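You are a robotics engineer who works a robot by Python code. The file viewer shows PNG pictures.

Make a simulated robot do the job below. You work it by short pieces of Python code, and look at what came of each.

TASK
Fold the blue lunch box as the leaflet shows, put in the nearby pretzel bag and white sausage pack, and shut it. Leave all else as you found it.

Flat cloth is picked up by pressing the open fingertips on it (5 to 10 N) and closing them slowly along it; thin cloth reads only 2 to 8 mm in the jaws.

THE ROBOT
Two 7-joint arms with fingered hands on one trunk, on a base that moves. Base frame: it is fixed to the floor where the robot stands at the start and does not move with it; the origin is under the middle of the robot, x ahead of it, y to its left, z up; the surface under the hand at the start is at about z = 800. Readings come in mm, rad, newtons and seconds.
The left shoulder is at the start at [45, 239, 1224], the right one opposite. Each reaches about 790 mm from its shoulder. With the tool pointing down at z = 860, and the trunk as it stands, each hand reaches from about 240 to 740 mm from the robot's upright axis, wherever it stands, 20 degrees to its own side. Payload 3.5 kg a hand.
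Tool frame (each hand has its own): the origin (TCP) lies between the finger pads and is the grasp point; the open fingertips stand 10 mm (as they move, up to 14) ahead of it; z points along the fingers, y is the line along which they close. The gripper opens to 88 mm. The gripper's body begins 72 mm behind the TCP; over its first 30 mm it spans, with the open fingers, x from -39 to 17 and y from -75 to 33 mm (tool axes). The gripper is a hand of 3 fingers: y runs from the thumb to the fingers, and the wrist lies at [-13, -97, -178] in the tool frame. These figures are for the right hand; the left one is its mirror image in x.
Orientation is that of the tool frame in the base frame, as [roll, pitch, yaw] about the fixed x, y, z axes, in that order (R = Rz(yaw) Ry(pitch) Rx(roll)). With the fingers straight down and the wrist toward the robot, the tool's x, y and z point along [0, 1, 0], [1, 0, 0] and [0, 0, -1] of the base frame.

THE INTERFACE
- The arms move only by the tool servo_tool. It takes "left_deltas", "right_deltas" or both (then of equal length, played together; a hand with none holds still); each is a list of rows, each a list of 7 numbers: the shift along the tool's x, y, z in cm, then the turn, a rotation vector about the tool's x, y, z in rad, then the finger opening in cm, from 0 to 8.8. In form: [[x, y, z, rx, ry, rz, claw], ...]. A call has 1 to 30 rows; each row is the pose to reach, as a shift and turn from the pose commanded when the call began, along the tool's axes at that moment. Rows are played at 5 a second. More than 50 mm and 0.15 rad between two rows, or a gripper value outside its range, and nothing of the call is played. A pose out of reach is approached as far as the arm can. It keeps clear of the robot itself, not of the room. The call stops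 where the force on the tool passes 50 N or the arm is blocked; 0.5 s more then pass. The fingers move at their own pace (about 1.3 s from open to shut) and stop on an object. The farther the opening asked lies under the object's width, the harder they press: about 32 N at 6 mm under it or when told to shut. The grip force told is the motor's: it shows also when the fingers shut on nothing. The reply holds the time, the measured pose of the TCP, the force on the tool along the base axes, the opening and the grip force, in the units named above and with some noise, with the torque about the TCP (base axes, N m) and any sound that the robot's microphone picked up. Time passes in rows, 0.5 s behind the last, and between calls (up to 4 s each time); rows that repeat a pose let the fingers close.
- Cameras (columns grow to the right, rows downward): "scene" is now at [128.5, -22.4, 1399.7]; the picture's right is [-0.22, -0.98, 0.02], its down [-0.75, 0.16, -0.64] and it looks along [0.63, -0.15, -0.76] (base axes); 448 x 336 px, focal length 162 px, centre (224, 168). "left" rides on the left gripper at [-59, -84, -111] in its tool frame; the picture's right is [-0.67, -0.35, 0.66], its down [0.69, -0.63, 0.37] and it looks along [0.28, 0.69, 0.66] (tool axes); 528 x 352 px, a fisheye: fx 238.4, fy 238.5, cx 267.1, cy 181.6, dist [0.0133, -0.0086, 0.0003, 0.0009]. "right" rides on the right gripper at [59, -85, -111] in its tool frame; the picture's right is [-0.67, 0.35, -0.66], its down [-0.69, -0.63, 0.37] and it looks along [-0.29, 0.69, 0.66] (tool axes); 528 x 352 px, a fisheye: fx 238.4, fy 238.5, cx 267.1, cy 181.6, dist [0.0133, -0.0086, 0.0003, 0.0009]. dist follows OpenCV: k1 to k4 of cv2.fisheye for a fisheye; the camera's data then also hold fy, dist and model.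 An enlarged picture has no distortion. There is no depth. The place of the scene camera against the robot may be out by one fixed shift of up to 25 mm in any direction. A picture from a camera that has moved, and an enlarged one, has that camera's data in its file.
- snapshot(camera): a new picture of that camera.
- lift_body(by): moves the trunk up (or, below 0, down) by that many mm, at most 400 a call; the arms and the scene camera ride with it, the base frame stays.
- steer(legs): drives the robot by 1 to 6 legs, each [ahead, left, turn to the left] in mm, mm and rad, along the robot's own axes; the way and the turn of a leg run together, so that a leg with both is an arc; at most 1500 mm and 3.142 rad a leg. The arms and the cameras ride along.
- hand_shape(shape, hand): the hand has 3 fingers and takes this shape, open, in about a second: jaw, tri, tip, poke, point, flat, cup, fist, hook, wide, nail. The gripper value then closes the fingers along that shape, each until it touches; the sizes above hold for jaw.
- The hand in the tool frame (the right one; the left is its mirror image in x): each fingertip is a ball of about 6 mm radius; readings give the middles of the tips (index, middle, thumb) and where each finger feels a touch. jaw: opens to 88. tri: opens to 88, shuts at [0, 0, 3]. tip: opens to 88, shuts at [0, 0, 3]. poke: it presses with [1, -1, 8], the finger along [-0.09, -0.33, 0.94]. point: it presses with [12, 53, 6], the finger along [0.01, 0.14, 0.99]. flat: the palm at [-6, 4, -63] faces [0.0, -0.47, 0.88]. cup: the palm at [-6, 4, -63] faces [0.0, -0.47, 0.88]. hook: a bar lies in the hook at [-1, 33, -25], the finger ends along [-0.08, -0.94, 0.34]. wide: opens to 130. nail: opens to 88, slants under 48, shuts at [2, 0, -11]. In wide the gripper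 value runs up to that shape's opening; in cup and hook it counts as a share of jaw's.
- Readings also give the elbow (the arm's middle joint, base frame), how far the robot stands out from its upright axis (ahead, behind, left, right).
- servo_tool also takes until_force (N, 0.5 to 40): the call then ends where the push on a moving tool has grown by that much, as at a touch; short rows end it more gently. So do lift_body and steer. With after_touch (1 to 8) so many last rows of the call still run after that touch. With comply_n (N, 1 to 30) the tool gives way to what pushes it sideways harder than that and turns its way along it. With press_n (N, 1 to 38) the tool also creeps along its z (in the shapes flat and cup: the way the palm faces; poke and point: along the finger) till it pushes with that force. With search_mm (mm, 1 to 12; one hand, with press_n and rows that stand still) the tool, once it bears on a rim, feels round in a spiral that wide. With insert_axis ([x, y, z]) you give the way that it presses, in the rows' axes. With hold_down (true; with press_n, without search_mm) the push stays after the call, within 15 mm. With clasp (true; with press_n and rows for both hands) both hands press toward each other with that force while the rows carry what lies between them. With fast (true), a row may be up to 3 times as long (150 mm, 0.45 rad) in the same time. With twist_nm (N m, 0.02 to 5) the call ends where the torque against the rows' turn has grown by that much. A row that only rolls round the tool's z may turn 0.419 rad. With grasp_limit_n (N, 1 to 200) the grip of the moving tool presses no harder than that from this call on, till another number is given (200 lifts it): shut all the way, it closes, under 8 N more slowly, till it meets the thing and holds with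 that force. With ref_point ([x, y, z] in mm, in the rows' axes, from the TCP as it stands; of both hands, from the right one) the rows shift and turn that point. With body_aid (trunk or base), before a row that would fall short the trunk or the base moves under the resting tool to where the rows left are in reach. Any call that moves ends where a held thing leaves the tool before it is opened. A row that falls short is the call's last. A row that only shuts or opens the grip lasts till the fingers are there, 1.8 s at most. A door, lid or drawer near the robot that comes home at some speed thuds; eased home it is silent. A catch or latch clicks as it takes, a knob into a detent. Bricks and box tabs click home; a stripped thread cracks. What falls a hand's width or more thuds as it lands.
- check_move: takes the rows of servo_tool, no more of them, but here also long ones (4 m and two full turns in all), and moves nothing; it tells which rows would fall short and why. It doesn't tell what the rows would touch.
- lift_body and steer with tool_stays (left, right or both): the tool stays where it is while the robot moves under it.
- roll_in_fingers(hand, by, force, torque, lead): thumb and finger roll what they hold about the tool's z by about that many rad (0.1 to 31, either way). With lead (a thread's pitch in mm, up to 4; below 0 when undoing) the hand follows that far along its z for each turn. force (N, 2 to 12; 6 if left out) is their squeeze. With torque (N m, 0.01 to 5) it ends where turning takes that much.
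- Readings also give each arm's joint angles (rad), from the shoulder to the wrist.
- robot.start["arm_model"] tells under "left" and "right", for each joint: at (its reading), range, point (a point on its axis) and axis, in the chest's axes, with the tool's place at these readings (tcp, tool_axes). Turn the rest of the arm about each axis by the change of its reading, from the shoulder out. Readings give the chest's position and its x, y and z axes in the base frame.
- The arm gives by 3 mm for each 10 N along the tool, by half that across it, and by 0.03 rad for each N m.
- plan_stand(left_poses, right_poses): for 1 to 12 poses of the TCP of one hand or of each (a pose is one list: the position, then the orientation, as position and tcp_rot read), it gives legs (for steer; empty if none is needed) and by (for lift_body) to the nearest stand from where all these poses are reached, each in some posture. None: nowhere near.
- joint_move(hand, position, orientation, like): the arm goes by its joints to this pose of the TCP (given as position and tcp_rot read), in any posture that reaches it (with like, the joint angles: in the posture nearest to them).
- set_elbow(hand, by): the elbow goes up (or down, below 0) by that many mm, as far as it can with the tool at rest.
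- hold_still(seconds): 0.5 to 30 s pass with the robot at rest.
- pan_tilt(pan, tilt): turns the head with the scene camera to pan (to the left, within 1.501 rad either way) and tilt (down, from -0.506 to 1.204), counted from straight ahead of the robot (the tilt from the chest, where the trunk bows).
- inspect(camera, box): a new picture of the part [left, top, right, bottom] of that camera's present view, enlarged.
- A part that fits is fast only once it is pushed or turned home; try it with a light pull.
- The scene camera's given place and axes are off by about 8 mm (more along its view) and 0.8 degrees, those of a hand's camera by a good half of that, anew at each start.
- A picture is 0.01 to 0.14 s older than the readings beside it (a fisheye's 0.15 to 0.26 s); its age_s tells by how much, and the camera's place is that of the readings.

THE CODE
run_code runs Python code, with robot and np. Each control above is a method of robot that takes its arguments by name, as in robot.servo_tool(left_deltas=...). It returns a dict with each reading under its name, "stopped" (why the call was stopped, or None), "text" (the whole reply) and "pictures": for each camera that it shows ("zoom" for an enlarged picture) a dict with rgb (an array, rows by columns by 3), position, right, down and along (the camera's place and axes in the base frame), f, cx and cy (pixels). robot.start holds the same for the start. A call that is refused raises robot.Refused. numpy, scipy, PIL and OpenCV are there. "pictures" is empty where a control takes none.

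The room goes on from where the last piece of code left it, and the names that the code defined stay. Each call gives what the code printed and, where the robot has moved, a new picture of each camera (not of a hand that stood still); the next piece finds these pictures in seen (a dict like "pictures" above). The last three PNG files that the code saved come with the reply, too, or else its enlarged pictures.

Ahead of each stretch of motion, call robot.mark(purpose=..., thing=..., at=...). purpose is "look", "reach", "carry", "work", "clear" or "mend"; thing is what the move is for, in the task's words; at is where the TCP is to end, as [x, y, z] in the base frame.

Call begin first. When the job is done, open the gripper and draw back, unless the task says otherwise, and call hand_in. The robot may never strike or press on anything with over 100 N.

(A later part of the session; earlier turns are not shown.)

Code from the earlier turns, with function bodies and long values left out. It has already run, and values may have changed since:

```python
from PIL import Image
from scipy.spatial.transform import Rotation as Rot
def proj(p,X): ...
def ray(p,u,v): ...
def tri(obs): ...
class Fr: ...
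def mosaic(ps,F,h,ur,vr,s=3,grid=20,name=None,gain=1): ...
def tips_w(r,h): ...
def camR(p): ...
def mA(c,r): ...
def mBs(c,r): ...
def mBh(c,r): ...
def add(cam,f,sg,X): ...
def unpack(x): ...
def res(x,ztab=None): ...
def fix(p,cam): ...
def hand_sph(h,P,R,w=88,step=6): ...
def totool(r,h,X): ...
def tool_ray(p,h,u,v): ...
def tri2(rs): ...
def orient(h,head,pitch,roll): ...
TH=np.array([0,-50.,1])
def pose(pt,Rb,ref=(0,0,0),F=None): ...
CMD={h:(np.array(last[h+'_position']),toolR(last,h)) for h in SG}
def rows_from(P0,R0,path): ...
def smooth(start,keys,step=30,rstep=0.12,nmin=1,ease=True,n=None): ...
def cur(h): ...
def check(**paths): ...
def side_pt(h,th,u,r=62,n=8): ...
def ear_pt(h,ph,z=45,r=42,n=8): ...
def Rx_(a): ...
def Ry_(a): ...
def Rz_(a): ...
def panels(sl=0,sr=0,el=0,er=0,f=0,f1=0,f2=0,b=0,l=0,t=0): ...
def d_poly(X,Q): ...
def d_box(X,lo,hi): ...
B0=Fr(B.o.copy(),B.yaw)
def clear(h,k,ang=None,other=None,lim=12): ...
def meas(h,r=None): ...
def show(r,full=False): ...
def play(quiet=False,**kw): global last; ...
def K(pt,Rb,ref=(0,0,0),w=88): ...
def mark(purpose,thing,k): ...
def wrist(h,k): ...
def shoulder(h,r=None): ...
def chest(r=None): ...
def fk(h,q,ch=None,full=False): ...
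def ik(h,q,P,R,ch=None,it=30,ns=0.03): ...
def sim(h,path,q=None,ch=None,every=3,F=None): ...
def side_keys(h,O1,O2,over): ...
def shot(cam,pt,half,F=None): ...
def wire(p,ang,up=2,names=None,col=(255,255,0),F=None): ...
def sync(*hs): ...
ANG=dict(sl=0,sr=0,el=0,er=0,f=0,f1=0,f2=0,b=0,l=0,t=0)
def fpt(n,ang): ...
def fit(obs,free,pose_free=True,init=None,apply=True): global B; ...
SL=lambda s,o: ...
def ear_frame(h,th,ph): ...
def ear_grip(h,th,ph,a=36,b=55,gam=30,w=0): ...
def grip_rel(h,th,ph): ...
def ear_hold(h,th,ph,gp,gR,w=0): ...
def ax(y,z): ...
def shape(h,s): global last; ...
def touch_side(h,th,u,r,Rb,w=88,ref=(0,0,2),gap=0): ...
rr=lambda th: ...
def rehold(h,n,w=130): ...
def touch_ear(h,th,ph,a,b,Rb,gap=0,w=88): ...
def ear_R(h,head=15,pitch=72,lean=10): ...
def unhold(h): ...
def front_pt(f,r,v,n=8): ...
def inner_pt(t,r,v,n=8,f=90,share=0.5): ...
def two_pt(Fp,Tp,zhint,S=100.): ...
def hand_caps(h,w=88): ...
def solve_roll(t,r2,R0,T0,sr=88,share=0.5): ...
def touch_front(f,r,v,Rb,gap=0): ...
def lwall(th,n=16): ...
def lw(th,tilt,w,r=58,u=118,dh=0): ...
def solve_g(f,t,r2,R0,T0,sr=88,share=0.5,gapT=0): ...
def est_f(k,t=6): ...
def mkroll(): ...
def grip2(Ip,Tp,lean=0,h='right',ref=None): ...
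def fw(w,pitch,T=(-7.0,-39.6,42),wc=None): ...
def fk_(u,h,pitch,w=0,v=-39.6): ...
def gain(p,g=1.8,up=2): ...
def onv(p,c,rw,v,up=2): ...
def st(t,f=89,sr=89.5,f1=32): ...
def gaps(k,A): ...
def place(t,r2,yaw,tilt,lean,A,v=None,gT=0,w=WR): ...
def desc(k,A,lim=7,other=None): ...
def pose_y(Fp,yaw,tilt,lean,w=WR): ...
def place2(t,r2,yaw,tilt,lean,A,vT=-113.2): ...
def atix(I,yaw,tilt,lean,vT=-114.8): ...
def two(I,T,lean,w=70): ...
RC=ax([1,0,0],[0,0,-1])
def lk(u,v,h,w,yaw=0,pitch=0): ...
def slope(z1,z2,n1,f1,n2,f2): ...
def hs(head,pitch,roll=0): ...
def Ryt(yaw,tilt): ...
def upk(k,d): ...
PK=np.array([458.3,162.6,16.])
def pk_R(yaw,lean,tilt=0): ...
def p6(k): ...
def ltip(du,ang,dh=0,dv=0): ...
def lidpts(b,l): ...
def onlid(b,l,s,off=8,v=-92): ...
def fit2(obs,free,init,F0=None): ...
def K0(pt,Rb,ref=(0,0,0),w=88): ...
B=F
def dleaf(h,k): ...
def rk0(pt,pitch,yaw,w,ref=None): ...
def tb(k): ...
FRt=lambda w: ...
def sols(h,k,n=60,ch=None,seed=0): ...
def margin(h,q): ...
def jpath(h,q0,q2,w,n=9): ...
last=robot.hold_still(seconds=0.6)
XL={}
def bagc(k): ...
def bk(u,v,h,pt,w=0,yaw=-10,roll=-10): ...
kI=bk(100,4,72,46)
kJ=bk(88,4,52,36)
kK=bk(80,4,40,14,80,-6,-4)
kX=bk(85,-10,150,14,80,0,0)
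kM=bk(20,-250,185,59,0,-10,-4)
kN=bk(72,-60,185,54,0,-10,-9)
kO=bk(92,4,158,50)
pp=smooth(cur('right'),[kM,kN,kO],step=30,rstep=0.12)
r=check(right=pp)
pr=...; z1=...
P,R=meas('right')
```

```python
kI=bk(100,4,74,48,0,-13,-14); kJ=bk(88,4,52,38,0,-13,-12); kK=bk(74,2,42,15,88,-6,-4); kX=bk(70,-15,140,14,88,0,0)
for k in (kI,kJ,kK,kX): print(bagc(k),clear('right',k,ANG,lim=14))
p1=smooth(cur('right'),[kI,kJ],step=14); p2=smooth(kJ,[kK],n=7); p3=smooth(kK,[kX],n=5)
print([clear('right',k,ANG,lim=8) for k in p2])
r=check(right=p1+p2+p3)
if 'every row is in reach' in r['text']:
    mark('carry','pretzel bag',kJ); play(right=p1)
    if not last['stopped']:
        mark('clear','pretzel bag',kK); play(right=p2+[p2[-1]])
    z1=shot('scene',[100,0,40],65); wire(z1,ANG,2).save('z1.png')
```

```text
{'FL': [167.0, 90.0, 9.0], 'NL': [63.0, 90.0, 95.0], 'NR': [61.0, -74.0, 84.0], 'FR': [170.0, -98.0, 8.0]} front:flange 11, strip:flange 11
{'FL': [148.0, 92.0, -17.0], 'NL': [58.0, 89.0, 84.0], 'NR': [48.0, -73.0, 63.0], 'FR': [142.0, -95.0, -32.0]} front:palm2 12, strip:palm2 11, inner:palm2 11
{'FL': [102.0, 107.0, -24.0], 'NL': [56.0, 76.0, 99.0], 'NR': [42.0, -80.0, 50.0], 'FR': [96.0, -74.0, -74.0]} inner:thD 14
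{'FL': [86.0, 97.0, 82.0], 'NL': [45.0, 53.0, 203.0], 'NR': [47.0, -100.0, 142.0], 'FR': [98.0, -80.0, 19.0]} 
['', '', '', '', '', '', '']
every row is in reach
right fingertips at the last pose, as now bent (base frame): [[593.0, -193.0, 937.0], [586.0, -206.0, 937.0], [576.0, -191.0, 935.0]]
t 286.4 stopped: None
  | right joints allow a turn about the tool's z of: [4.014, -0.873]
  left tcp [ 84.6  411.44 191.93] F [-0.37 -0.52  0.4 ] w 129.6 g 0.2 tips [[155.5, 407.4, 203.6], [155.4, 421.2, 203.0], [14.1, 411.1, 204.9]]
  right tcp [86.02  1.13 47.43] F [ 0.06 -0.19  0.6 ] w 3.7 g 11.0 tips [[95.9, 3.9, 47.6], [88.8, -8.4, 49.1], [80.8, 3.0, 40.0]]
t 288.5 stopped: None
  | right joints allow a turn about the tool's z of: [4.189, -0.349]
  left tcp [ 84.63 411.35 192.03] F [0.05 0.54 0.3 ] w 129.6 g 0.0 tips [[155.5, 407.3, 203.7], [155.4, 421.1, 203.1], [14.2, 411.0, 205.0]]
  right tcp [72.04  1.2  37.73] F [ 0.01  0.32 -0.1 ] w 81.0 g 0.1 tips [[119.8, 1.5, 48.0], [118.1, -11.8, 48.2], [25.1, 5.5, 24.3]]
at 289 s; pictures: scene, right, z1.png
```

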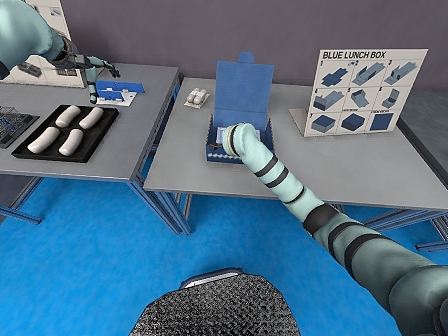

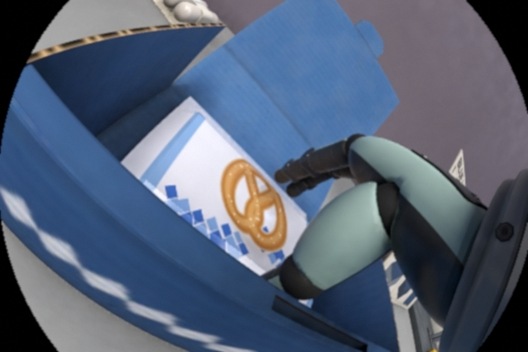

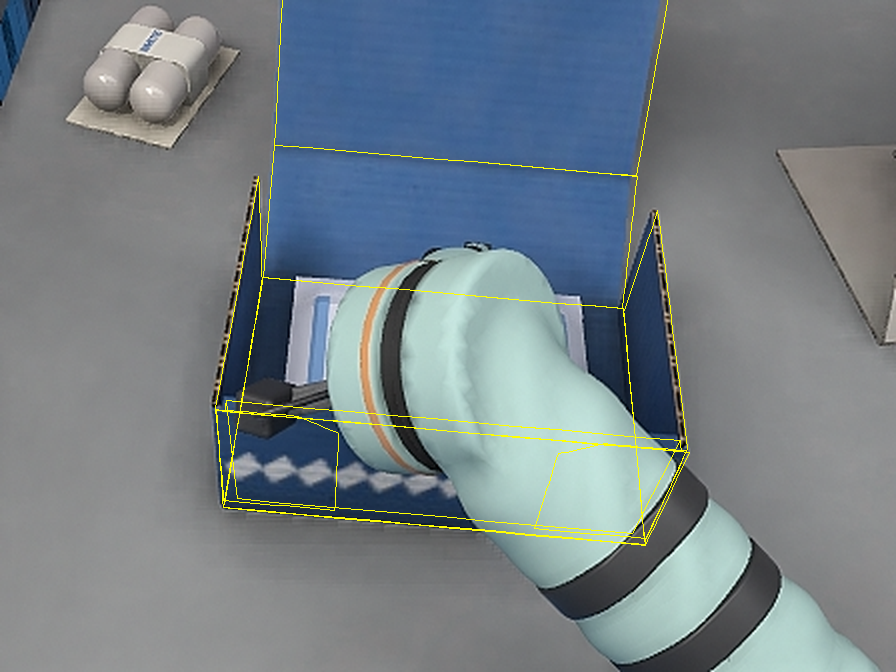

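```python
Breal=B; Bv=Fr(np.array([349,9.5,B.o[2]]),np.radians(-0.5))
def mir(Rb):
    M=np.diag([1,-1,1.]); return M@Rb@np.diag([-1,1,1.])
def hsh(h,head,pitch,roll=0): return hs(head,pitch,roll) if h=='right' else mir(hs(head,pitch,roll))
def canon(h,pitch,lean=0,yaw=0):
    """lean>0: wrist out to the hand's own side"""
    Rb=Rz_(yaw)@Ry_(-pitch)@RC@Rot.from_rotvec([0,np.radians(lean),0]).as_matrix()
    return Rb if h=='right' else mir(Rb)
print(canon('right',0,30).round(2),canon('left',0,30).round(2))
def lidp(b,l,s,off=0,v=0): return onlid(b,l,s,off,v)
def tong(b,l,t,rho,off,v):
    C=onlid(b,l,176,0,v); c=np.radians(b+l+t); return C+np.array([rho*np.cos(c)+off*np.sin(c),0,rho*np.sin(c)-off*np.cos(c)])
def KV(pt,Rb,ref=(0,0,0),w=88): return (*pose(pt,Rb,ref,F=Bv),w)
def lst(h,k,n=50):
    S=sols(h,k,n); S.sort(key=lambda q:(q[5]>0,q[2])); lastq=None
    for q in S:
        if margin(h,q)>0.12 and (lastq is None or abs(q[2]-lastq[2])>0.4 or (q[5]>0)!=(lastq[5]>0)):
            print('    ',q.round(2),'elbow',fk(h,q,None,True)[2][3].round(),'m %.2f'%margin(h,q)); lastq=q
h='right'
for nm,k in (('pinch rest',KV(lidp(40,17,162,0,-48),canon(h,-18,38))),('pinch up',KV(lidp(88,18,162,0,-48),canon(h,10,30))),('push end',KV(lidp(90,78,85,7,-55),canon(h,0,30),(-2,71,-11))),('roll',KV(tong(88,18,60,24,7,-8),hs(65,45),TH)),('guide',KV(tong(90,76,98,22,7,-8),hs(65,35),TH)),('thumb push',KV(lidp(90,78,85,7,-70),hs(80,35),TH))):
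    print(nm,wrist(h,k).round(),np.linalg.norm(wrist(h,k)-shoulder(h)).round()); lst(h,k)
print(last['right_joint angles'])
```

```text
[[ 0.    1.    0.  ]
 [ 0.87  0.    0.5 ]
 [ 0.5   0.   -0.87]] [[ 0.    1.    0.  ]
 [ 0.87  0.   -0.5 ]
 [-0.5   0.   -0.87]]
pinch rest [ 624. -161. 1146.] 553.0
     [ 1.93  0.7  -1.88  1.01  2.63 -0.81  0.93] elbow [ 375. -292. 1206.] m 0.23
     [ 1.62  0.69 -1.18  1.01  2.03 -1.15  1.24] elbow [ 379. -311. 1132.] m 0.83
     [ 1.39  0.47 -0.5   0.99  1.6  -1.57  1.34] elbow [ 377. -279. 1059.] m 0.87
     [ 1.34  0.1   0.23  0.99  1.08 -1.95  1.23] elbow [ 367. -196. 1023.] m 0.50
     [ 1.53 -0.18  0.95  1.    0.46 -2.01  0.91] elbow [ 355. -120. 1052.] m 0.22
     [ 1.85 -0.26  1.7   1.01 -0.22 -1.79  0.52] elbow [ 349.  -82. 1119.] m 0.14
     [ 1.9   0.71 -1.8   1.01 -1.03  0.83 -2.6 ] elbow [ 376. -296. 1199.] m 0.40
     [ 1.69  0.71 -1.33  1.01 -1.57  1.06 -2.52] elbow [ 379. -311. 1149.] m 0.48
     [ 1.44  0.55 -0.7   1.   -2.25  1.44 -2.64] elbow [ 378. -294. 1078.] m 0.36
     [ 1.79 -0.26  1.56  1.01  1.88  1.84  2.56] elbow [ 349.  -85. 1106.] m 0.14
pinch up [ 363. -139. 1167.] 307.0
     [ 1.88  1.17 -1.51  2.3   1.11 -1.13  2.37] elbow [ 311. -415. 1226.] m 0.21
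     [ 1.53  1.1  -1.1   2.29  1.21 -1.37  2.24] elbow [ 322. -423. 1152.] m 0.22
     [ 1.17  0.84 -0.65  2.28  1.29 -1.75  2.09] elbow [ 328. -395. 1042.] m 0.24
     [ 0.9   0.22 -0.21  2.26  1.28 -2.35  1.84] elbow [ 300. -259.  913.] m 0.25
     [ 1.79  1.17 -1.41  2.3  -2.65  1.18 -1.45] elbow [ 314. -419. 1209.] m 0.21
push end [ 276. -138. 1046.] 234.0
roll [ 359. -102. 1182.] 320.0
     [ 1.32  0.78 -0.76  2.23  1.32 -1.99  2.8 ] elbow [ 352. -366. 1069.] m 0.20
     [ 0.97  0.08 -0.24  2.21  1.13 -2.54  2.38] elbow [ 307. -210.  921.] m 0.30
     [ 2.21  1.04 -1.8   2.25 -2.65  1.21 -0.69] elbow [ 312. -362. 1293.] m 0.21
guide [ 238. -117.  996.] 235.0
thumb push [ 370. -204.  999.] 318.0
     [ 1.74  1.14 -2.02  2.21 -0.04 -0.82 -2.86] elbow [ 319. -423. 1178.] m 0.14
     [ 1.25  1.19 -1.43  2.22  0.26 -0.78  2.84] elbow [ 284. -461. 1094.] m 0.16
     [ 0.86  1.08 -0.96  2.21  0.54 -0.85  2.37] elbow [ 250. -465. 1014.] m 0.31
     [ 0.37  0.24 -0.15  2.18  0.94 -1.43  1.43] elbow [ 157. -297.  831.] m 0.33
     [ 1.96  1.02 -2.31  2.2   2.51  0.9   0.13] elbow [ 335. -384. 1221.] m 0.26
[0.716, 0.34, -0.433, 1.763, 2.274, 1.955, -2.883]
at 289 s; pictures: none, as the robot has not moved
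```

```python
Bv=Fr(np.array([360,0,B.o[2]]),0.); chU=(np.array([-10.,0,1221]),Ry_(3.7)); shU=chU[0]+chU[1]@[50,-239,5]
def lst(h,k,n=50,ch=None):
    S=sols(h,k,n,ch); S.sort(key=lambda q:(q[5]>0,q[2])); lastq=None
    for q in S:
        if margin(h,q)>0.1 and (lastq is None or abs(q[2]-lastq[2])>0.4 or (q[5]>0)!=(lastq[5]>0)):
            print('    ',q.round(2),'elbow',fk(h,q,ch,True)[2][3].round(),'m %.2f'%margin(h,q)); lastq=q
h='right'
for nm,k in (('pinch rest',KV(lidp(40,17,162,0,-48),canon(h,-10,35))),('pinch up',KV(lidp(85,15,162,0,-48),canon(h,5,35))),('push end',KV(lidp(90,78,85,7,-55),canon(h,-5,35),(-2,71,-11))),('roll',KV(tong(85,15,60,24,7,-8),hs(60,40),TH)),('guide',KV(tong(90,76,98,22,7,-8),hs(72,30),TH)),('thumb push up',KV(lidp(85,15,85,7,-75),hs(72,30),TH)),('thumb push',KV(lidp(90,78,85,7,-70),hs(72,30),TH))):
    print(nm,wrist(h,k).round(),np.linalg.norm(wrist(h,k)-shU).round()); lst(h,k,ch=chU)
```

```text
pinch rest [ 616. -161. 1143.] 587.0
     [ 1.49  0.42 -1.49  0.56  2.28 -0.81  0.69] elbow [ 348. -248. 1198.] m 0.52
     [ 1.28  0.26 -0.43  0.55  1.35 -1.17  0.79] elbow [ 337. -230. 1147.] m 0.51
     [ 1.28  0.03  0.42  0.55  0.66 -1.34  0.64] elbow [ 330. -189. 1137.] m 0.43
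     [ 1.5  -0.12  1.52  0.56 -0.23 -1.29  0.3 ] elbow [ 330. -148. 1171.] m 0.28
     [ 1.71 -0.03  2.45  0.55 -1.06 -1.04  0.06] elbow [ 339. -152. 1217.] m 0.12
     [ 1.43  0.4  -1.24  0.56 -1.57  0.89 -2.86] elbow [ 346. -250. 1185.] m 0.14
     [ 1.53 -0.12  1.63  0.56  2.12  1.27  2.7 ] elbow [ 331. -146. 1177.] m 0.28
     [ 1.68 -0.07  2.25  0.55  1.67  1.11  2.64] elbow [ 336. -147. 1208.] m 0.31
pinch up [ 408. -161. 1171.] 380.0
     [ 1.6   1.02 -1.67  1.97  0.79 -0.7   2.29] elbow [ 297. -403. 1279.] m 0.55
     [ 1.23  0.98 -1.2   1.96  0.98 -0.94  1.97] elbow [ 285. -419. 1194.] m 0.55
     [ 0.71  0.49 -0.43  1.94  1.06 -1.52  1.51] elbow [ 243. -343. 1024.] m 0.57
     [ 0.61 -0.28  0.15  1.93  0.8  -1.96  0.96] elbow [ 194. -144.  981.] m 0.13
     [ 1.46  1.02 -1.49  1.97 -2.68  0.79 -1.39] elbow [ 293. -412. 1248.] m 0.18
push end [ 300. -160. 1052.] 321.0
     [ 1.45  0.91 -1.95  2.19  0.34 -0.92  2.87] elbow [ 307. -391. 1222.] m 0.14
     [ 1.05  0.96 -1.5   2.19  0.56 -1.    2.4 ] elbow [ 262. -430. 1142.] m 0.32
     [ 0.45  0.71 -0.81  2.18  0.79 -1.29  1.79] elbow [ 165. -409. 1006.] m 0.34
     [ 0.02 -0.19 -0.17  2.15  0.77 -1.76  0.94] elbow [  44. -180.  924.] m 0.22
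     [ 1.8   0.68 -2.37  2.17  2.75  0.93 -0.17] elbow [ 336. -309. 1295.] m 0.12
roll [ 381. -110. 1176.] 367.0
     [ 2.    0.79 -2.1   2.02  0.67 -1.04 -2.78] elbow [ 313. -317. 1363.] m 0.22
     [ 1.04  0.74 -0.93  2.01  0.8  -1.52  2.66] elbow [ 291. -378. 1121.] m 0.35
     [ 0.64  0.17 -0.35  1.99  0.6  -1.74  2.01] elbow [ 225. -257.  984.] m 0.52
guide [ 263. -147.  982.] 341.0
     [ 1.07  0.82 -1.78  2.11 -0.12 -1.24 -2.85] elbow [ 277. -399. 1120.] m 0.16
     [ 0.47  0.75 -1.11  2.1  -0.08 -0.95  2.67] elbow [ 164. -415. 1010.] m 0.34
     [ 0.02  0.31 -0.56  2.08  0.28 -0.83  1.65] elbow [  39. -317.  927.] m 0.43
     [ 1.41  0.68 -2.17  2.1   2.28  1.45 -0.1 ] elbow [ 328. -340. 1185.] m 0.40
     [ 1.05  0.83 -1.75  2.11  2.33  1.23 -0.41] elbow [ 274. -401. 1116.] m 0.41
thumb push up [ 442. -214. 1046.] 440.0
     [ 1.34  0.94 -1.73  1.67 -0.2  -0.54 -2.89] elbow [ 296. -406. 1202.] m 0.12
     [ 0.83  0.84 -1.    1.66  0.43 -0.53  2.27] elbow [ 245. -418. 1090.] m 0.73
     [ 0.46  0.23 -0.15  1.64  0.85 -0.98  1.22] elbow [ 179. -291.  959.] m 0.63
     [ 0.5  -0.21  0.31  1.64  0.81 -1.27  0.82] elbow [ 172. -171.  959.] m 0.19
     [ 1.67  0.81 -2.24  1.66  2.38  0.72  0.54] elbow [ 325. -352. 1269.] m 0.33
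     [ 1.28  0.95 -1.65  1.67  2.73  0.52 -0.12] elbow [ 292. -410. 1192.] m 0.14
thumb push [ 362. -209.  985.] 401.0
     [ 1.23  0.93 -1.85  1.85 -0.32 -0.84 -2.69] elbow [ 286. -413. 1173.] m 0.31
     [ 0.73  0.91 -1.18  1.84 -0.08 -0.62  2.8 ] elbow [ 215. -438. 1077.] m 0.21
     [ 0.4   0.68 -0.7   1.83  0.35 -0.61  1.98] elbow [ 153. -406.  996.] m 0.68
     [ 0.15 -0.11  0.03  1.81  0.83 -1.06  0.83] elbow [  81. -208.  923.] m 0.30
     [ 1.53  0.78 -2.27  1.84  2.27  1.05  0.33] elbow [ 324. -359. 1228.] m 0.30
     [ 1.22  0.94 -1.83  1.85  2.39  0.83 -0.01] elbow [ 284. -415. 1170.] m 0.47
at 289 s; pictures: none, as the robot has not moved
```

```python
res=[]
for ex,pt,yw in (((45,-20,150),20,0),((20,-60,150),35,10),((0,-120,160),45,25)):
    kx=K(ex,Rz_(yw)@Ry_(-pt)@RC,w=88); qx=sim('right',smooth(cur('right'),[K([72,0,90],Ry_(-16)@RC),kx]),every=0)
    for pos in ((470,-230,1040),(520,-280,1020),(560,-250,1060),(450,-330,1000)):
        for nm,Rb in (('can',canon('right',5,35)),('hs',hs(65,35))):
            kw=(np.array(pos,float),Rb,88)
            for q2 in sols('right',kw,24):
                if q2[5]>0 or margin('right',q2)<0.25: continue
                Ps=np.array([fk('right',qx+(q2-qx)*s)[0] for s in np.linspace(0,1,13)])
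                res.append((np.linalg.norm(np.diff(Ps,axis=0),axis=1).sum().round(),Ps[:,2].min().round(),Ps[:,0].max().round(),ex,pos,nm,qx.round(2),q2.round(2)))
res.sort(key=lambda r:r[0])
for r in res[:14]: print(r)
```

```text
(np.float64(164.0), np.float64(963.0), np.float64(496.0), (0, -120, 160), (470, -230, 1040), 'can', array([ 0.09,  1.18, -0.16,  2.42,  2.82,  0.88, -2.15]), array([-0.21,  2.18,  0.3 ,  2.18,  1.86, -0.25,  1.08]))
(np.float64(238.0), np.float64(963.0), np.float64(520.0), (0, -120, 160), (520, -280, 1020), 'can', array([ 0.09,  1.18, -0.16,  2.42,  2.82,  0.88, -2.15]), array([ 0.77,  1.66, -0.54,  1.99,  1.89, -0.72,  0.95]))
(np.float64(258.0), np.float64(963.0), np.float64(498.0), (0, -120, 160), (450, -330, 1000), 'can', array([ 0.09,  1.18, -0.16,  2.42,  2.82,  0.88, -2.15]), array([ 1.41,  2.04, -1.49,  2.16,  2.38, -0.39,  0.27]))
(np.float64(272.0), np.float64(963.0), np.float64(560.0), (0, -120, 160), (560, -250, 1060), 'can', array([ 0.09,  1.18, -0.16,  2.42,  2.82,  0.88, -2.15]), array([-0.8 ,  2.3 ,  0.88,  1.73,  2.48, -0.41,  0.52]))
(np.float64(280.0), np.float64(963.0), np.float64(560.0), (0, -120, 160), (560, -250, 1060), 'can', array([ 0.09,  1.18, -0.16,  2.42,  2.82,  0.88, -2.15]), array([ 1.04,  1.48, -0.61,  1.87,  1.86, -0.96,  1.11]))
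(np.float64(297.0), np.float64(963.0), np.float64(499.0), (0, -120, 160), (450, -330, 1000), 'can', array([ 0.09,  1.18, -0.16,  2.42,  2.82,  0.88, -2.15]), array([ 1.85,  2.04, -1.91,  2.15,  2.26, -0.44,  0.37]))
(np.float64(317.0), np.float64(963.0), np.float64(520.0), (0, -120, 160), (520, -280, 1020), 'can', array([ 0.09,  1.18, -0.16,  2.42,  2.82,  0.88, -2.15]), array([ 2.1 ,  1.75, -2.09,  2.01,  2.07, -0.38,  0.68]))
(np.float64(324.0), np.float64(963.0), np.float64(520.0), (0, -120, 160), (520, -280, 1020), 'can', array([ 0.09,  1.18, -0.16,  2.42,  2.82,  0.88, -2.15]), array([ 2.22,  1.74, -2.23,  2.01,  2.11, -0.35,  0.64]))
(np.float64(325.0), np.float64(963.0), np.float64(497.0), (0, -120, 160), (450, -330, 1000), 'can', array([ 0.09,  1.18, -0.16,  2.42,  2.82,  0.88, -2.15]), array([ 0.15,  1.11,  0.42,  2.1 ,  1.9 , -1.42,  1.  ]))
(np.float64(332.0), np.float64(963.0), np.float64(520.0), (0, -120, 160), (520, -280, 1020), 'hs', array([ 0.09,  1.18, -0.16,  2.42,  2.82,  0.88, -2.15]), array([ 0.94,  1.82, -0.93,  2.2 ,  0.85, -0.37,  2.3 ]))
(np.float64(336.0), np.float64(953.0), np.float64(556.0), (20, -60, 150), (450, -330, 1000), 'can', array([ 0.53,  0.82, -0.42,  2.36,  2.56,  1.69, -2.66]), array([ 1.41,  2.04, -1.49,  2.16,  2.38, -0.39,  0.27]))
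(np.float64(344.0), np.float64(963.0), np.float64(520.0), (0, -120, 160), (520, -280, 1020), 'can', array([ 0.09,  1.18, -0.16,  2.42,  2.82,  0.88, -2.15]), array([ 0.56,  0.98,  0.17,  1.98,  1.76, -1.6 ,  1.18]))
(np.float64(344.0), np.float64(963.0), np.float64(560.0), (0, -120, 160), (560, -250, 1060), 'can', array([ 0.09,  1.18, -0.16,  2.42,  2.82,  0.88, -2.15]), array([ 2.22,  1.59, -2.12,  1.88,  2.16, -0.43,  0.75]))
(np.float64(346.0), np.float64(963.0), np.float64(560.0), (0, -120, 160), (560, -250, 1060), 'can', array([ 0.09,  1.18, -0.16,  2.42,  2.82,  0.88, -2.15]), array([ 2.24,  1.59, -2.14,  1.88,  2.17, -0.42,  0.74]))
at 289 s; pictures: none, as the robot has not moved
```

```python
res=[]
for ex,pt,yw in (((20,-60,150),35,10),((0,-120,160),45,25),((10,-130,150),42,40),((0,-170,160),48,35)):
    kx=K(ex,Rz_(yw)@Ry_(-pt)@RC,w=88); qx=sim('right',smooth(cur('right'),[K([72,0,90],Ry_(-16)@RC),kx]),every=0); print(ex,qx.round(2))
    for pos in ((440,-230,1030),(450,-290,1000),(450,-180,1040)):
        for nm,Rb in (('hs55',hs(55,40)),('hs40',hs(40,40))):
            kw=(np.array(pos,float),Rb,88)
            for q2 in sols('right',kw,24):
                if q2[5]>0 or margin('right',q2)<0.1: continue
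                Ps=np.array([fk('right',qx+(q2-qx)*s)[0] for s in np.linspace(0,1,13)])
                res.append((float(np.linalg.norm(np.diff(Ps,axis=0),axis=1).sum().round()),float(Ps[:,2].min().round()),float(Ps[:,0].max().round()),ex,pos,nm,q2.round(2)))
res.sort(key=lambda r:r[0])
for r in res[:16]: print(r)
```

```text
(20, -60, 150) [ 0.53  0.82 -0.42  2.36  2.56  1.69 -2.66]
(0, -120, 160) [ 0.09  1.18 -0.16  2.42  2.82  0.88 -2.15]
(10, -130, 150) [ 0.26  1.67 -0.49  2.25  2.37  0.45 -1.12]
(0, -170, 160) [-0.24  1.41  0.07  2.27  2.46  0.35 -1.35]
at 289 s; pictures: none, as the robot has not moved
```

```python
kw=(np.array([445,-335,935.]),canon('right',20,12,-5),88)
pp=smooth(cur('right'),[K([74,0,95],Rz_(-3)@Ry_(-16)@RC),K([58,-70,138],Rz_(3)@Ry_(-20)@RC),kw],step=30)
print([clear('right',k,ANG,lim=10) for k in pp]); sim('right',pp,every=2); r=check(right=pp)
if 'every row is in reach' in r['text']:
    mark('clear','pretzel bag',kw); play(right=pp); print(last['right_joint angles'])
    z1=shot('scene',[100,0,40],55); wire(z1,ANG,2).save('z1.png')
```

```text
['', '', '', '', '', '', '', '', '', '', '']
0 [ 0.75  0.39 -0.45  1.8   2.32  1.99 -2.88] elbow [-202. -217.   91.] err 0.0 0.00
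2 [ 0.8   0.52 -0.45  1.93  2.45  2.04 -2.88] elbow [-181. -246.  116.] err 0.0 0.00
4 [ 0.71  0.73 -0.36  2.12  2.65  1.98 -2.87] elbow [-191. -313.  132.] err 0.0 0.00
6 [ 0.48  0.73 -0.09  2.25  2.86  1.82 -2.96] elbow [-242. -347.  106.] err 0.9 0.00
7 [ 0.36  0.69  0.07  2.31  2.86  1.76 -3.  ] elbow [-273. -355.   90.] err 25.4 0.13
8 [ 0.23  0.69  0.21  2.39  2.86  1.68 -3.  ] elbow [-307. -374.   86.] err 60.1 0.30
9 [ 0.1   0.73  0.34  2.46  2.86  1.61 -3.  ] elbow [-341. -398.   92.] err 95.6 0.47
10 [ 0.02  0.76  0.41  2.51  2.86  1.57 -3.  ] elbow [-360. -414.  101.] err 116.0 0.57
right hand would fall short: row 8, 9, 10, 11 (row 8: joint 5, 7 at its end (1 is at the shoulder); short by 24.0 mm and 0.052 rad; another posture of the arm reaches the last pose; with body_aid the robot looks for a place from which the rows are in reach)
right fingertips at the last pose, as now bent (base frame): [[491.0, -335.0, 947.0], [491.0, -348.0, 944.0], [398.0, -332.0, 914.0]]
at 289 s; pictures: scene
```

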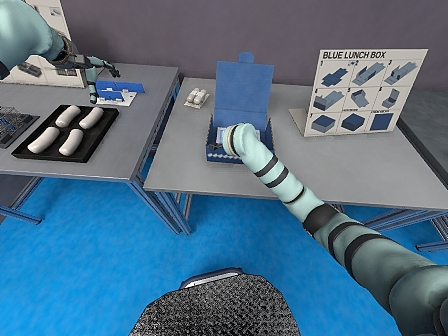

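```python
kx=K((5,-115,160),Rz_(22)@Ry_(-44)@RC,w=88)
pp=smooth(cur('right'),[K([72,0,95],Rz_(0)@Ry_(-19)@RC),kx],step=30)
print([clear('right',k,ANG,lim=10) for k in pp]); qx=sim('right',pp,every=2); r=check(right=pp)
for pos,like in (((450,-330,1000),[0.15,1.11,0.42,2.1,1.9,-1.42,1.0]),((450,-330,1000),[0.3,1.3,0.1,2.1,1.9,-1.1,1.0]),((455,-290,985),[0.3,1.2,0.1,2.1,1.8,-1.2,1.1])):
    kw=(np.array(pos,float),canon('right',5,35),88); q2,e,er=ik('right',like,kw[0],kw[1],it=60,ns=0); print(q2.round(2)); jpath('right',qx,q2,88,7)
```

```text
['', '', '', '', '', '', '', '']
0 [ 0.74  0.39 -0.45  1.81  2.33  1.96 -2.87] elbow [-204. -219.   89.] err 0.0 0.00
2 [ 0.73  0.53 -0.44  1.99  2.48  1.86 -2.83] elbow [-197. -257.  102.] err 0.0 0.00
4 [ 0.58  0.72 -0.38  2.22  2.66  1.6  -2.71] elbow [-222. -328.  110.] err 0.0 0.00
6 [ 0.26  0.98 -0.21  2.4   2.84  1.16 -2.46] elbow [-286. -420.  142.] err 0.0 0.00
7 [ 0.15  1.08 -0.16  2.42  2.84  1.01 -2.32] elbow [-307. -445.  164.] err 0.0 0.00
every row is in reach
right fingertips at the last pose, as now bent (base frame): [[529.0, -265.0, 992.0], [531.0, -279.0, 991.0], [458.0, -277.0, 924.0]]
[ 0.15  1.11  0.42  2.1   1.9  -1.42  1.  ]
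   0.0 [  88. -160.  160.] off 0.0 [ 0.65  0.25 -0.72] el [ 101. -501.  967.] 228 ('thD', 119.8) sideR:thD 51, earR:thD 53, front:thD 50, strip:thD 51, inner:thD 53
   0.17 [  95. -139.  245.] off 86.0 [ 0.71  0.56 -0.43] el [ 102. -503.  970.] 255 ('wrist', 187.1) 
   0.33 [  70. -120.  295.] off 138.0 [ 0.54  0.8  -0.27] el [ 102. -505.  974.] 297 ('wrist', 201.0) 
   0.5 [  39. -111.  300.] off 151.0 [ 0.28  0.9  -0.33] el [ 102. -507.  978.] 295 ('wrist', 217.9) 
   0.67 [  26. -122.  271.] off 127.0 [ 0.06  0.85 -0.52] el [ 102. -509.  982.] 288 ('thD', 229.0) 
   0.83 [  35. -160.  230.] off 73.0 [-0.06  0.71 -0.7 ] el [ 101. -511.  985.] 269 ('thD', 203.5) 
   1.0 [  61. -228.  197.] off 0.0 [-0.09  0.57 -0.82] el [ 101. -513.  989.] 202 ('thD', 187.5) 
[ 0.01  1.34  0.37  2.09  1.92 -1.1   0.9 ]
   0.0 [  88. -160.  160.] off 0.0 [ 0.65  0.25 -0.72] el [ 101. -501.  967.] 228 ('thD', 119.8) sideR:thD 51, earR:thD 53, front:thD 50, strip:thD 51, inner:thD 53
   0.17 [  99. -150.  230.] off 69.0 [ 0.71  0.51 -0.49] el [  97. -509.  980.] 241 ('thD', 182.1) 
   0.33 [  83. -137.  273.] off 110.0 [ 0.58  0.73 -0.35] el [  93. -516.  994.] 273 ('wrist', 195.2) 
   0.5 [  58. -128.  279.] off 121.0 [ 0.35  0.85 -0.39] el [  89. -522. 1008.] 287 ('wrist', 210.8) 
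   0.67 [  43. -137.  258.] off 103.0 [ 0.12  0.83 -0.54] el [  86. -527. 1022.] 282 ('thD', 217.5) 
   0.83 [  44. -170.  225.] off 59.0 [-0.03  0.71 -0.7 ] el [  83. -532. 1037.] 258 ('thD', 198.5) 
   1.0 [  61. -228.  197.] off 0.0 [-0.09  0.57 -0.82] el [  81. -535. 1052.] 202 ('thD', 187.5) 
[ 0.15  1.22  0.24  2.18  1.75 -1.18  1.08]
   0.0 [  88. -160.  160.] off 0.0 [ 0.65  0.25 -0.72] el [ 101. -501.  967.] 228 ('thD', 119.8) sideR:thD 51, earR:thD 53, front:thD 50, strip:thD 51, inner:thD 53
   0.17 [  92. -137.  238.] off 79.0 [ 0.7   0.55 -0.45] el [ 102. -506.  975.] 257 ('wrist', 184.9) 
   0.33 [  66. -112.  282.] off 126.0 [ 0.53  0.79 -0.31] el [ 103. -510.  983.] 302 ('wrist', 195.7) 
   0.5 [ 33. -97. 285.] off 138.0 [ 0.27  0.9  -0.36] el [ 104. -514.  992.] 303 ('wrist', 209.2) 
   0.67 [  16. -101.  255.] off 119.0 [ 0.04  0.85 -0.53] el [ 104. -517. 1000.] 297 ('thD', 214.5) 
   0.83 [  25. -131.  214.] off 72.0 [-0.09  0.71 -0.7 ] el [ 104. -521. 1009.] 283 ('thD', 188.7) 
   1.0 [  55. -188.  182.] off 0.0 [-0.09  0.57 -0.82] el [ 105. -524. 1017.] 221 ('thD', 172.5)
at 289 s; pictures: scene
```

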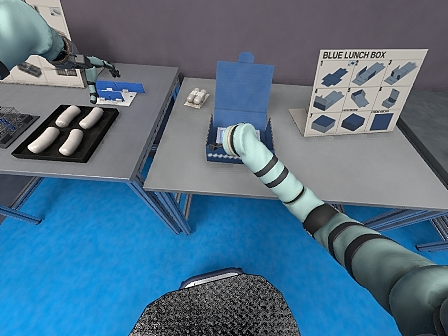

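```python
kx=K((0,-112,160),Rz_(22)@Ry_(-43)@RC,w=70)
pp=smooth(cur('right'),[K([72,0,95],Rz_(0)@Ry_(-19)@RC),kx],step=30)
r=check(right=pp)
if 'every row is in reach' in r['text']:
    mark('clear','pretzel bag',kx); play(right=pp); print(last['right_joint angles'],last['right_position'],last['robot x, y, heading'],last['stands out'])
    z1=shot('scene',[100,0,40],55); wire(z1,ANG,2).save('z1.png')
    z2=shot('right',[100,0,20],130); gain(z2,1.3,1.5).save('z2.png')
```

```text
every row is in reach
right fingertips at the last pose, as now bent (base frame): [[526.0, -260.0, 991.0], [528.0, -274.0, 990.0], [453.0, -272.0, 925.0]]
t 291.4 stopped: None
  | right joints allow a turn about the tool's z of: [2.094, -1.047]
  left tcp [ 82.38 409.44 192.43] F [ 0.02 -0.41  0.8 ] w 129.6 g 0.0 tips [[153.3, 405.4, 204.1], [153.2, 419.2, 203.5], [11.9, 409.1, 205.4]]
  right tcp [   0.54 -111.71  156.93] F [0.36 0.21 0.1 ] w 71.6 g 0.1 tips [[28.4, -94.5, 181.7], [33.7, -107.9, 182.2], [-25.1, -121.3, 128.0]]
[0.154, 1.061, -0.162, 2.44, 2.859, 1.052, -2.368] [490.1, -267.8, 959.6] [-0.7, 4.5, 0.003] [800.0, 230.0, 425.0, 576.0]
at 291 s; pictures: scene, right, z1.png, z2.png
```

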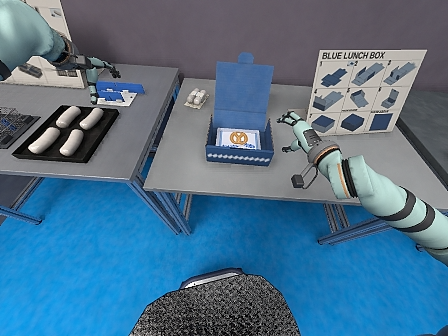

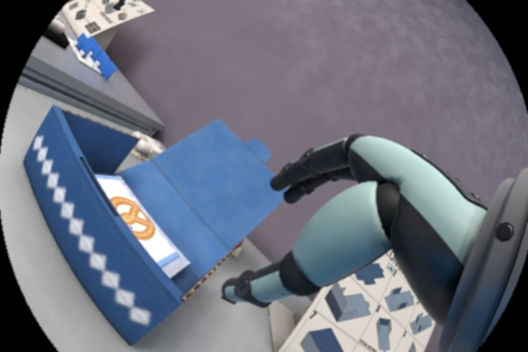

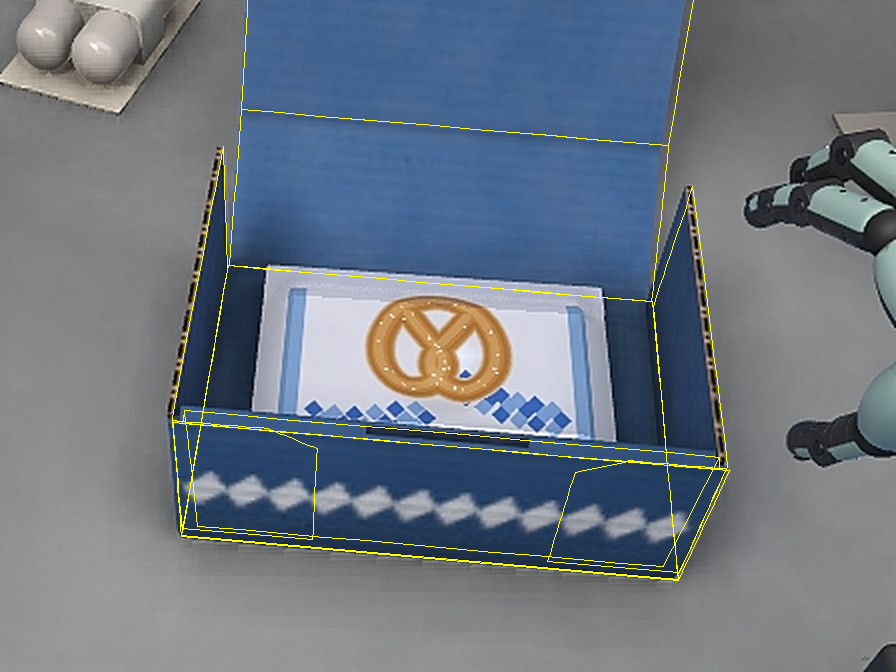

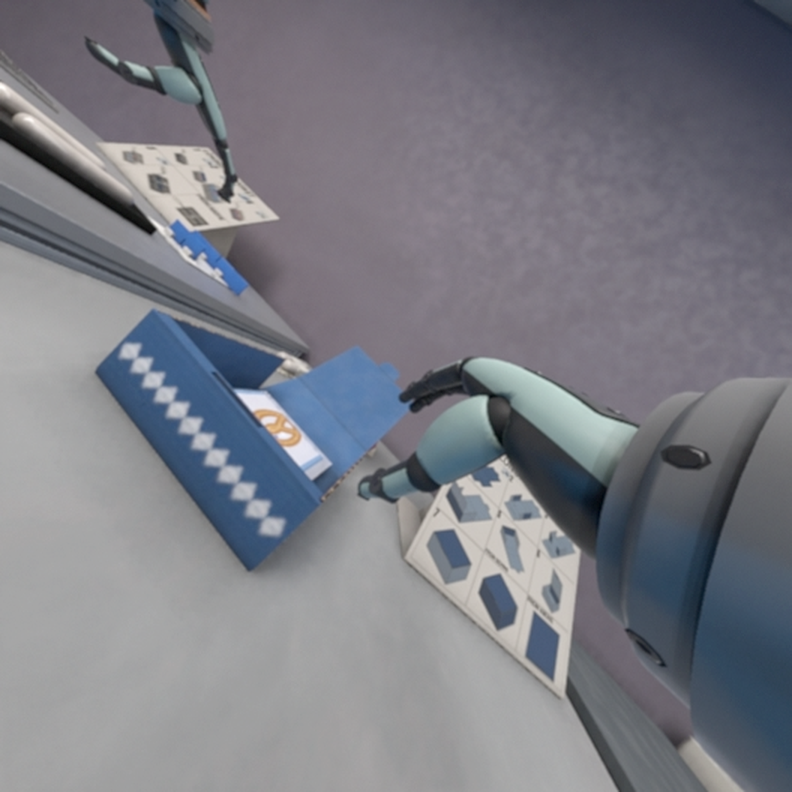

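```python
ps=fix(robot.snapshot(camera='scene')['pictures']['scene'],'scene')
zg=fix(robot.inspect(camera='scene',box=[130,175,330,325])['pictures']['zoom'],'scene'); gain(zg,1.5,2.5).save('zg.png')
mosaic([ps],B0,-B0.o[2],(-500,500),(-900,600),s=0.7,grid=100,name='m.png',gain=1.4)
def ride(X,s,leg):
    x0,y0,h0=last['robot x, y, heading']; a,l,t=leg; th=t*s; c=np.sinc(th/2/np.pi)
    d=Rz_(np.degrees(h0+th/2))@[a*s*c,l*s*c,0]; return Rz_(np.degrees(th))@(np.array(X)-[x0,y0,0])+[x0,y0,0]+d
tgt=B0.w([-275,-42,0]); x0,y0,h0=last['robot x, y, heading']; turn=B0.yaw-h0
d=Rz_(-np.degrees(h0+turn/2))@[tgt[0]-x0,tgt[1]-y0,0]/np.sinc(turn/2/np.pi); leg=[float(d[0]),float(d[1]),float(turn)]; print(leg)
for s in np.linspace(0,1,6):
    kr=(ride(meas('right')[0],s,leg),Rz_(np.degrees(turn*s))@meas('right')[1],70); kl=(ride(meas('left')[0],s,leg),Rz_(np.degrees(turn*s))@meas('left')[1],130)
    print(round(s,1),B0.l(kr[0]).round(),dleaf('right',kr),clear('right',kr,ANG,lim=40),'| L',B0.l(kl[0]).round(),clear('left',kl,ANG,lim=60),'elbows',B0.l(ride(last['left_elbow'],s,leg)).round(),B0.l(ride(last['right_elbow'],s,leg)).round())
```

```text
[184.72936750119493, -40.391060338442706, -0.2768065811244473]
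0.0 [  83. -157.  157.] 234  | L [171. 363. 192.]  elbows [-211.  408.  329.] [-230. -487.  161.]
0.2 [ 113. -186.  157.] 192  | L [230. 329. 192.]  elbows [-150.  395.  329.] [-218. -498.  161.]
0.4 [ 141. -216.  157.] 150  | L [286. 291. 192.]  elbows [-89. 378. 329.] [-207. -510.  161.]
0.6 [ 168. -248.  157.] 110  | L [340. 251. 192.]  elbows [-29. 358. 329.] [-196. -522.  161.]
0.8 [ 192. -281.  157.] 74  | L [392. 207. 192.]  elbows [ 29. 335. 329.] [-186. -535.  161.]
1.0 [ 215. -316.  157.] 50  | L [442. 161. 192.]  elbows [ 86. 308. 329.] [-177. -548.  161.]
at 291 s; pictures: zg.png, m.png
```

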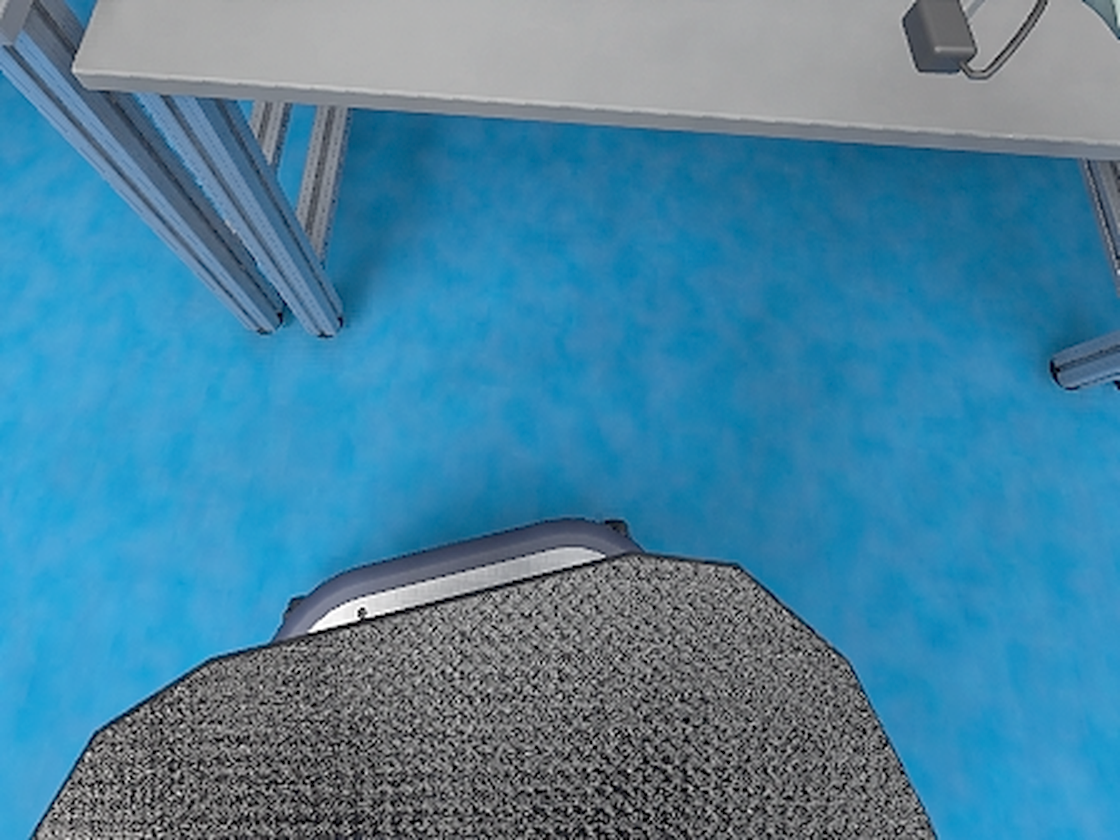

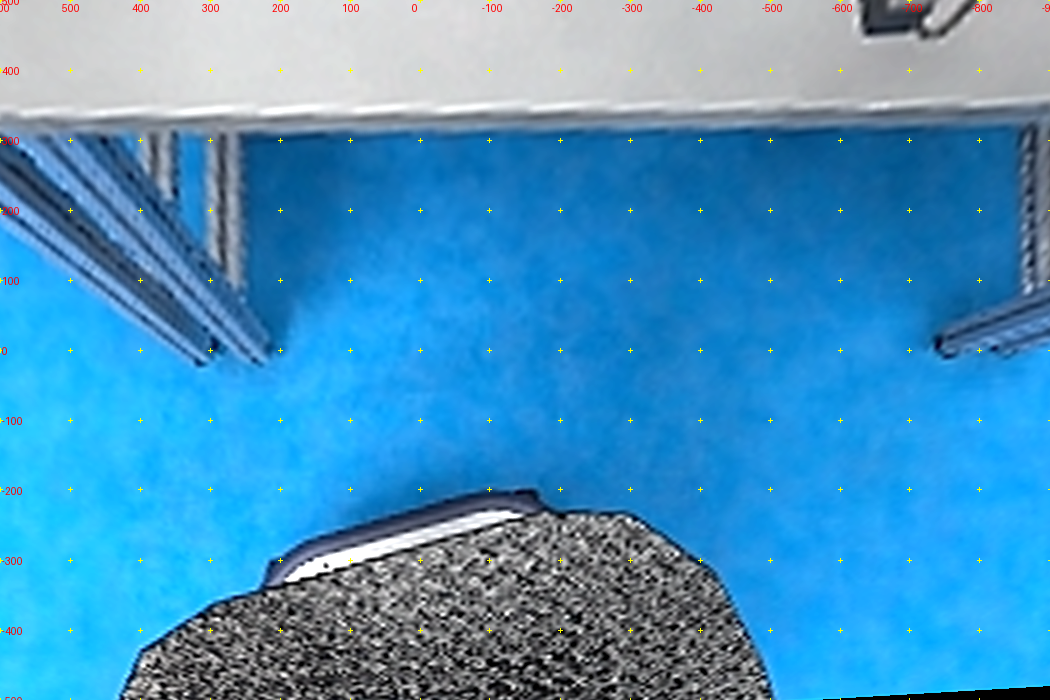

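```python
robot.mark(purpose='reach',thing='white sausage pack',at=[round(float(x),1) for x in B0.w(PK)])
last=robot.steer(legs=[leg]); show(last); sync('left','right')
print(last['robot x, y, heading'],B0.l([*last['robot x, y, heading'][:2],0]),np.degrees(last['robot x, y, heading'][2]-B0.yaw),last['left_joint angles'])
z1=shot('scene',[100,0,60],90); wire(z1,ANG,2).save('z1.png')
zs1=shot('scene',PK,30,F=B0); zs2=shot('left',PK,70,F=B0)
a,b=wire(zs1,None,2),wire(zs2,None,2); im=Image.new('RGB',(a.width+b.width,max(a.height,b.height))); im.paste(a,(0,0)); im.paste(b,(a.width,0)); im.save('p.png')
```

```text
t 293.6 stopped: None
  left tcp [357.91 208.19 193.33] F [ 0.13 -0.8   0.1 ] w 129.6 g 0.1 tips [[425.0, 184.8, 205.0], [428.7, 198.1, 204.4], [290.0, 227.2, 206.3]]
  right tcp [ 132.12 -270.58  158.13] F [-0.41 -0.74  0.2 ] w 71.6 g 0.2 tips [[163.6, -261.7, 182.9], [165.0, -276.1, 183.5], [104.9, -272.8, 129.2]]
[176.2, -67.7, -0.276] [-273.1   -49.2  -802.67] -0.12567364427350297 [1.552, 0.829, -1.014, 1.012, 1.665, -1.299, 0.606]
at 294 s; pictures: scene, right, left, z1.png, p.png
```

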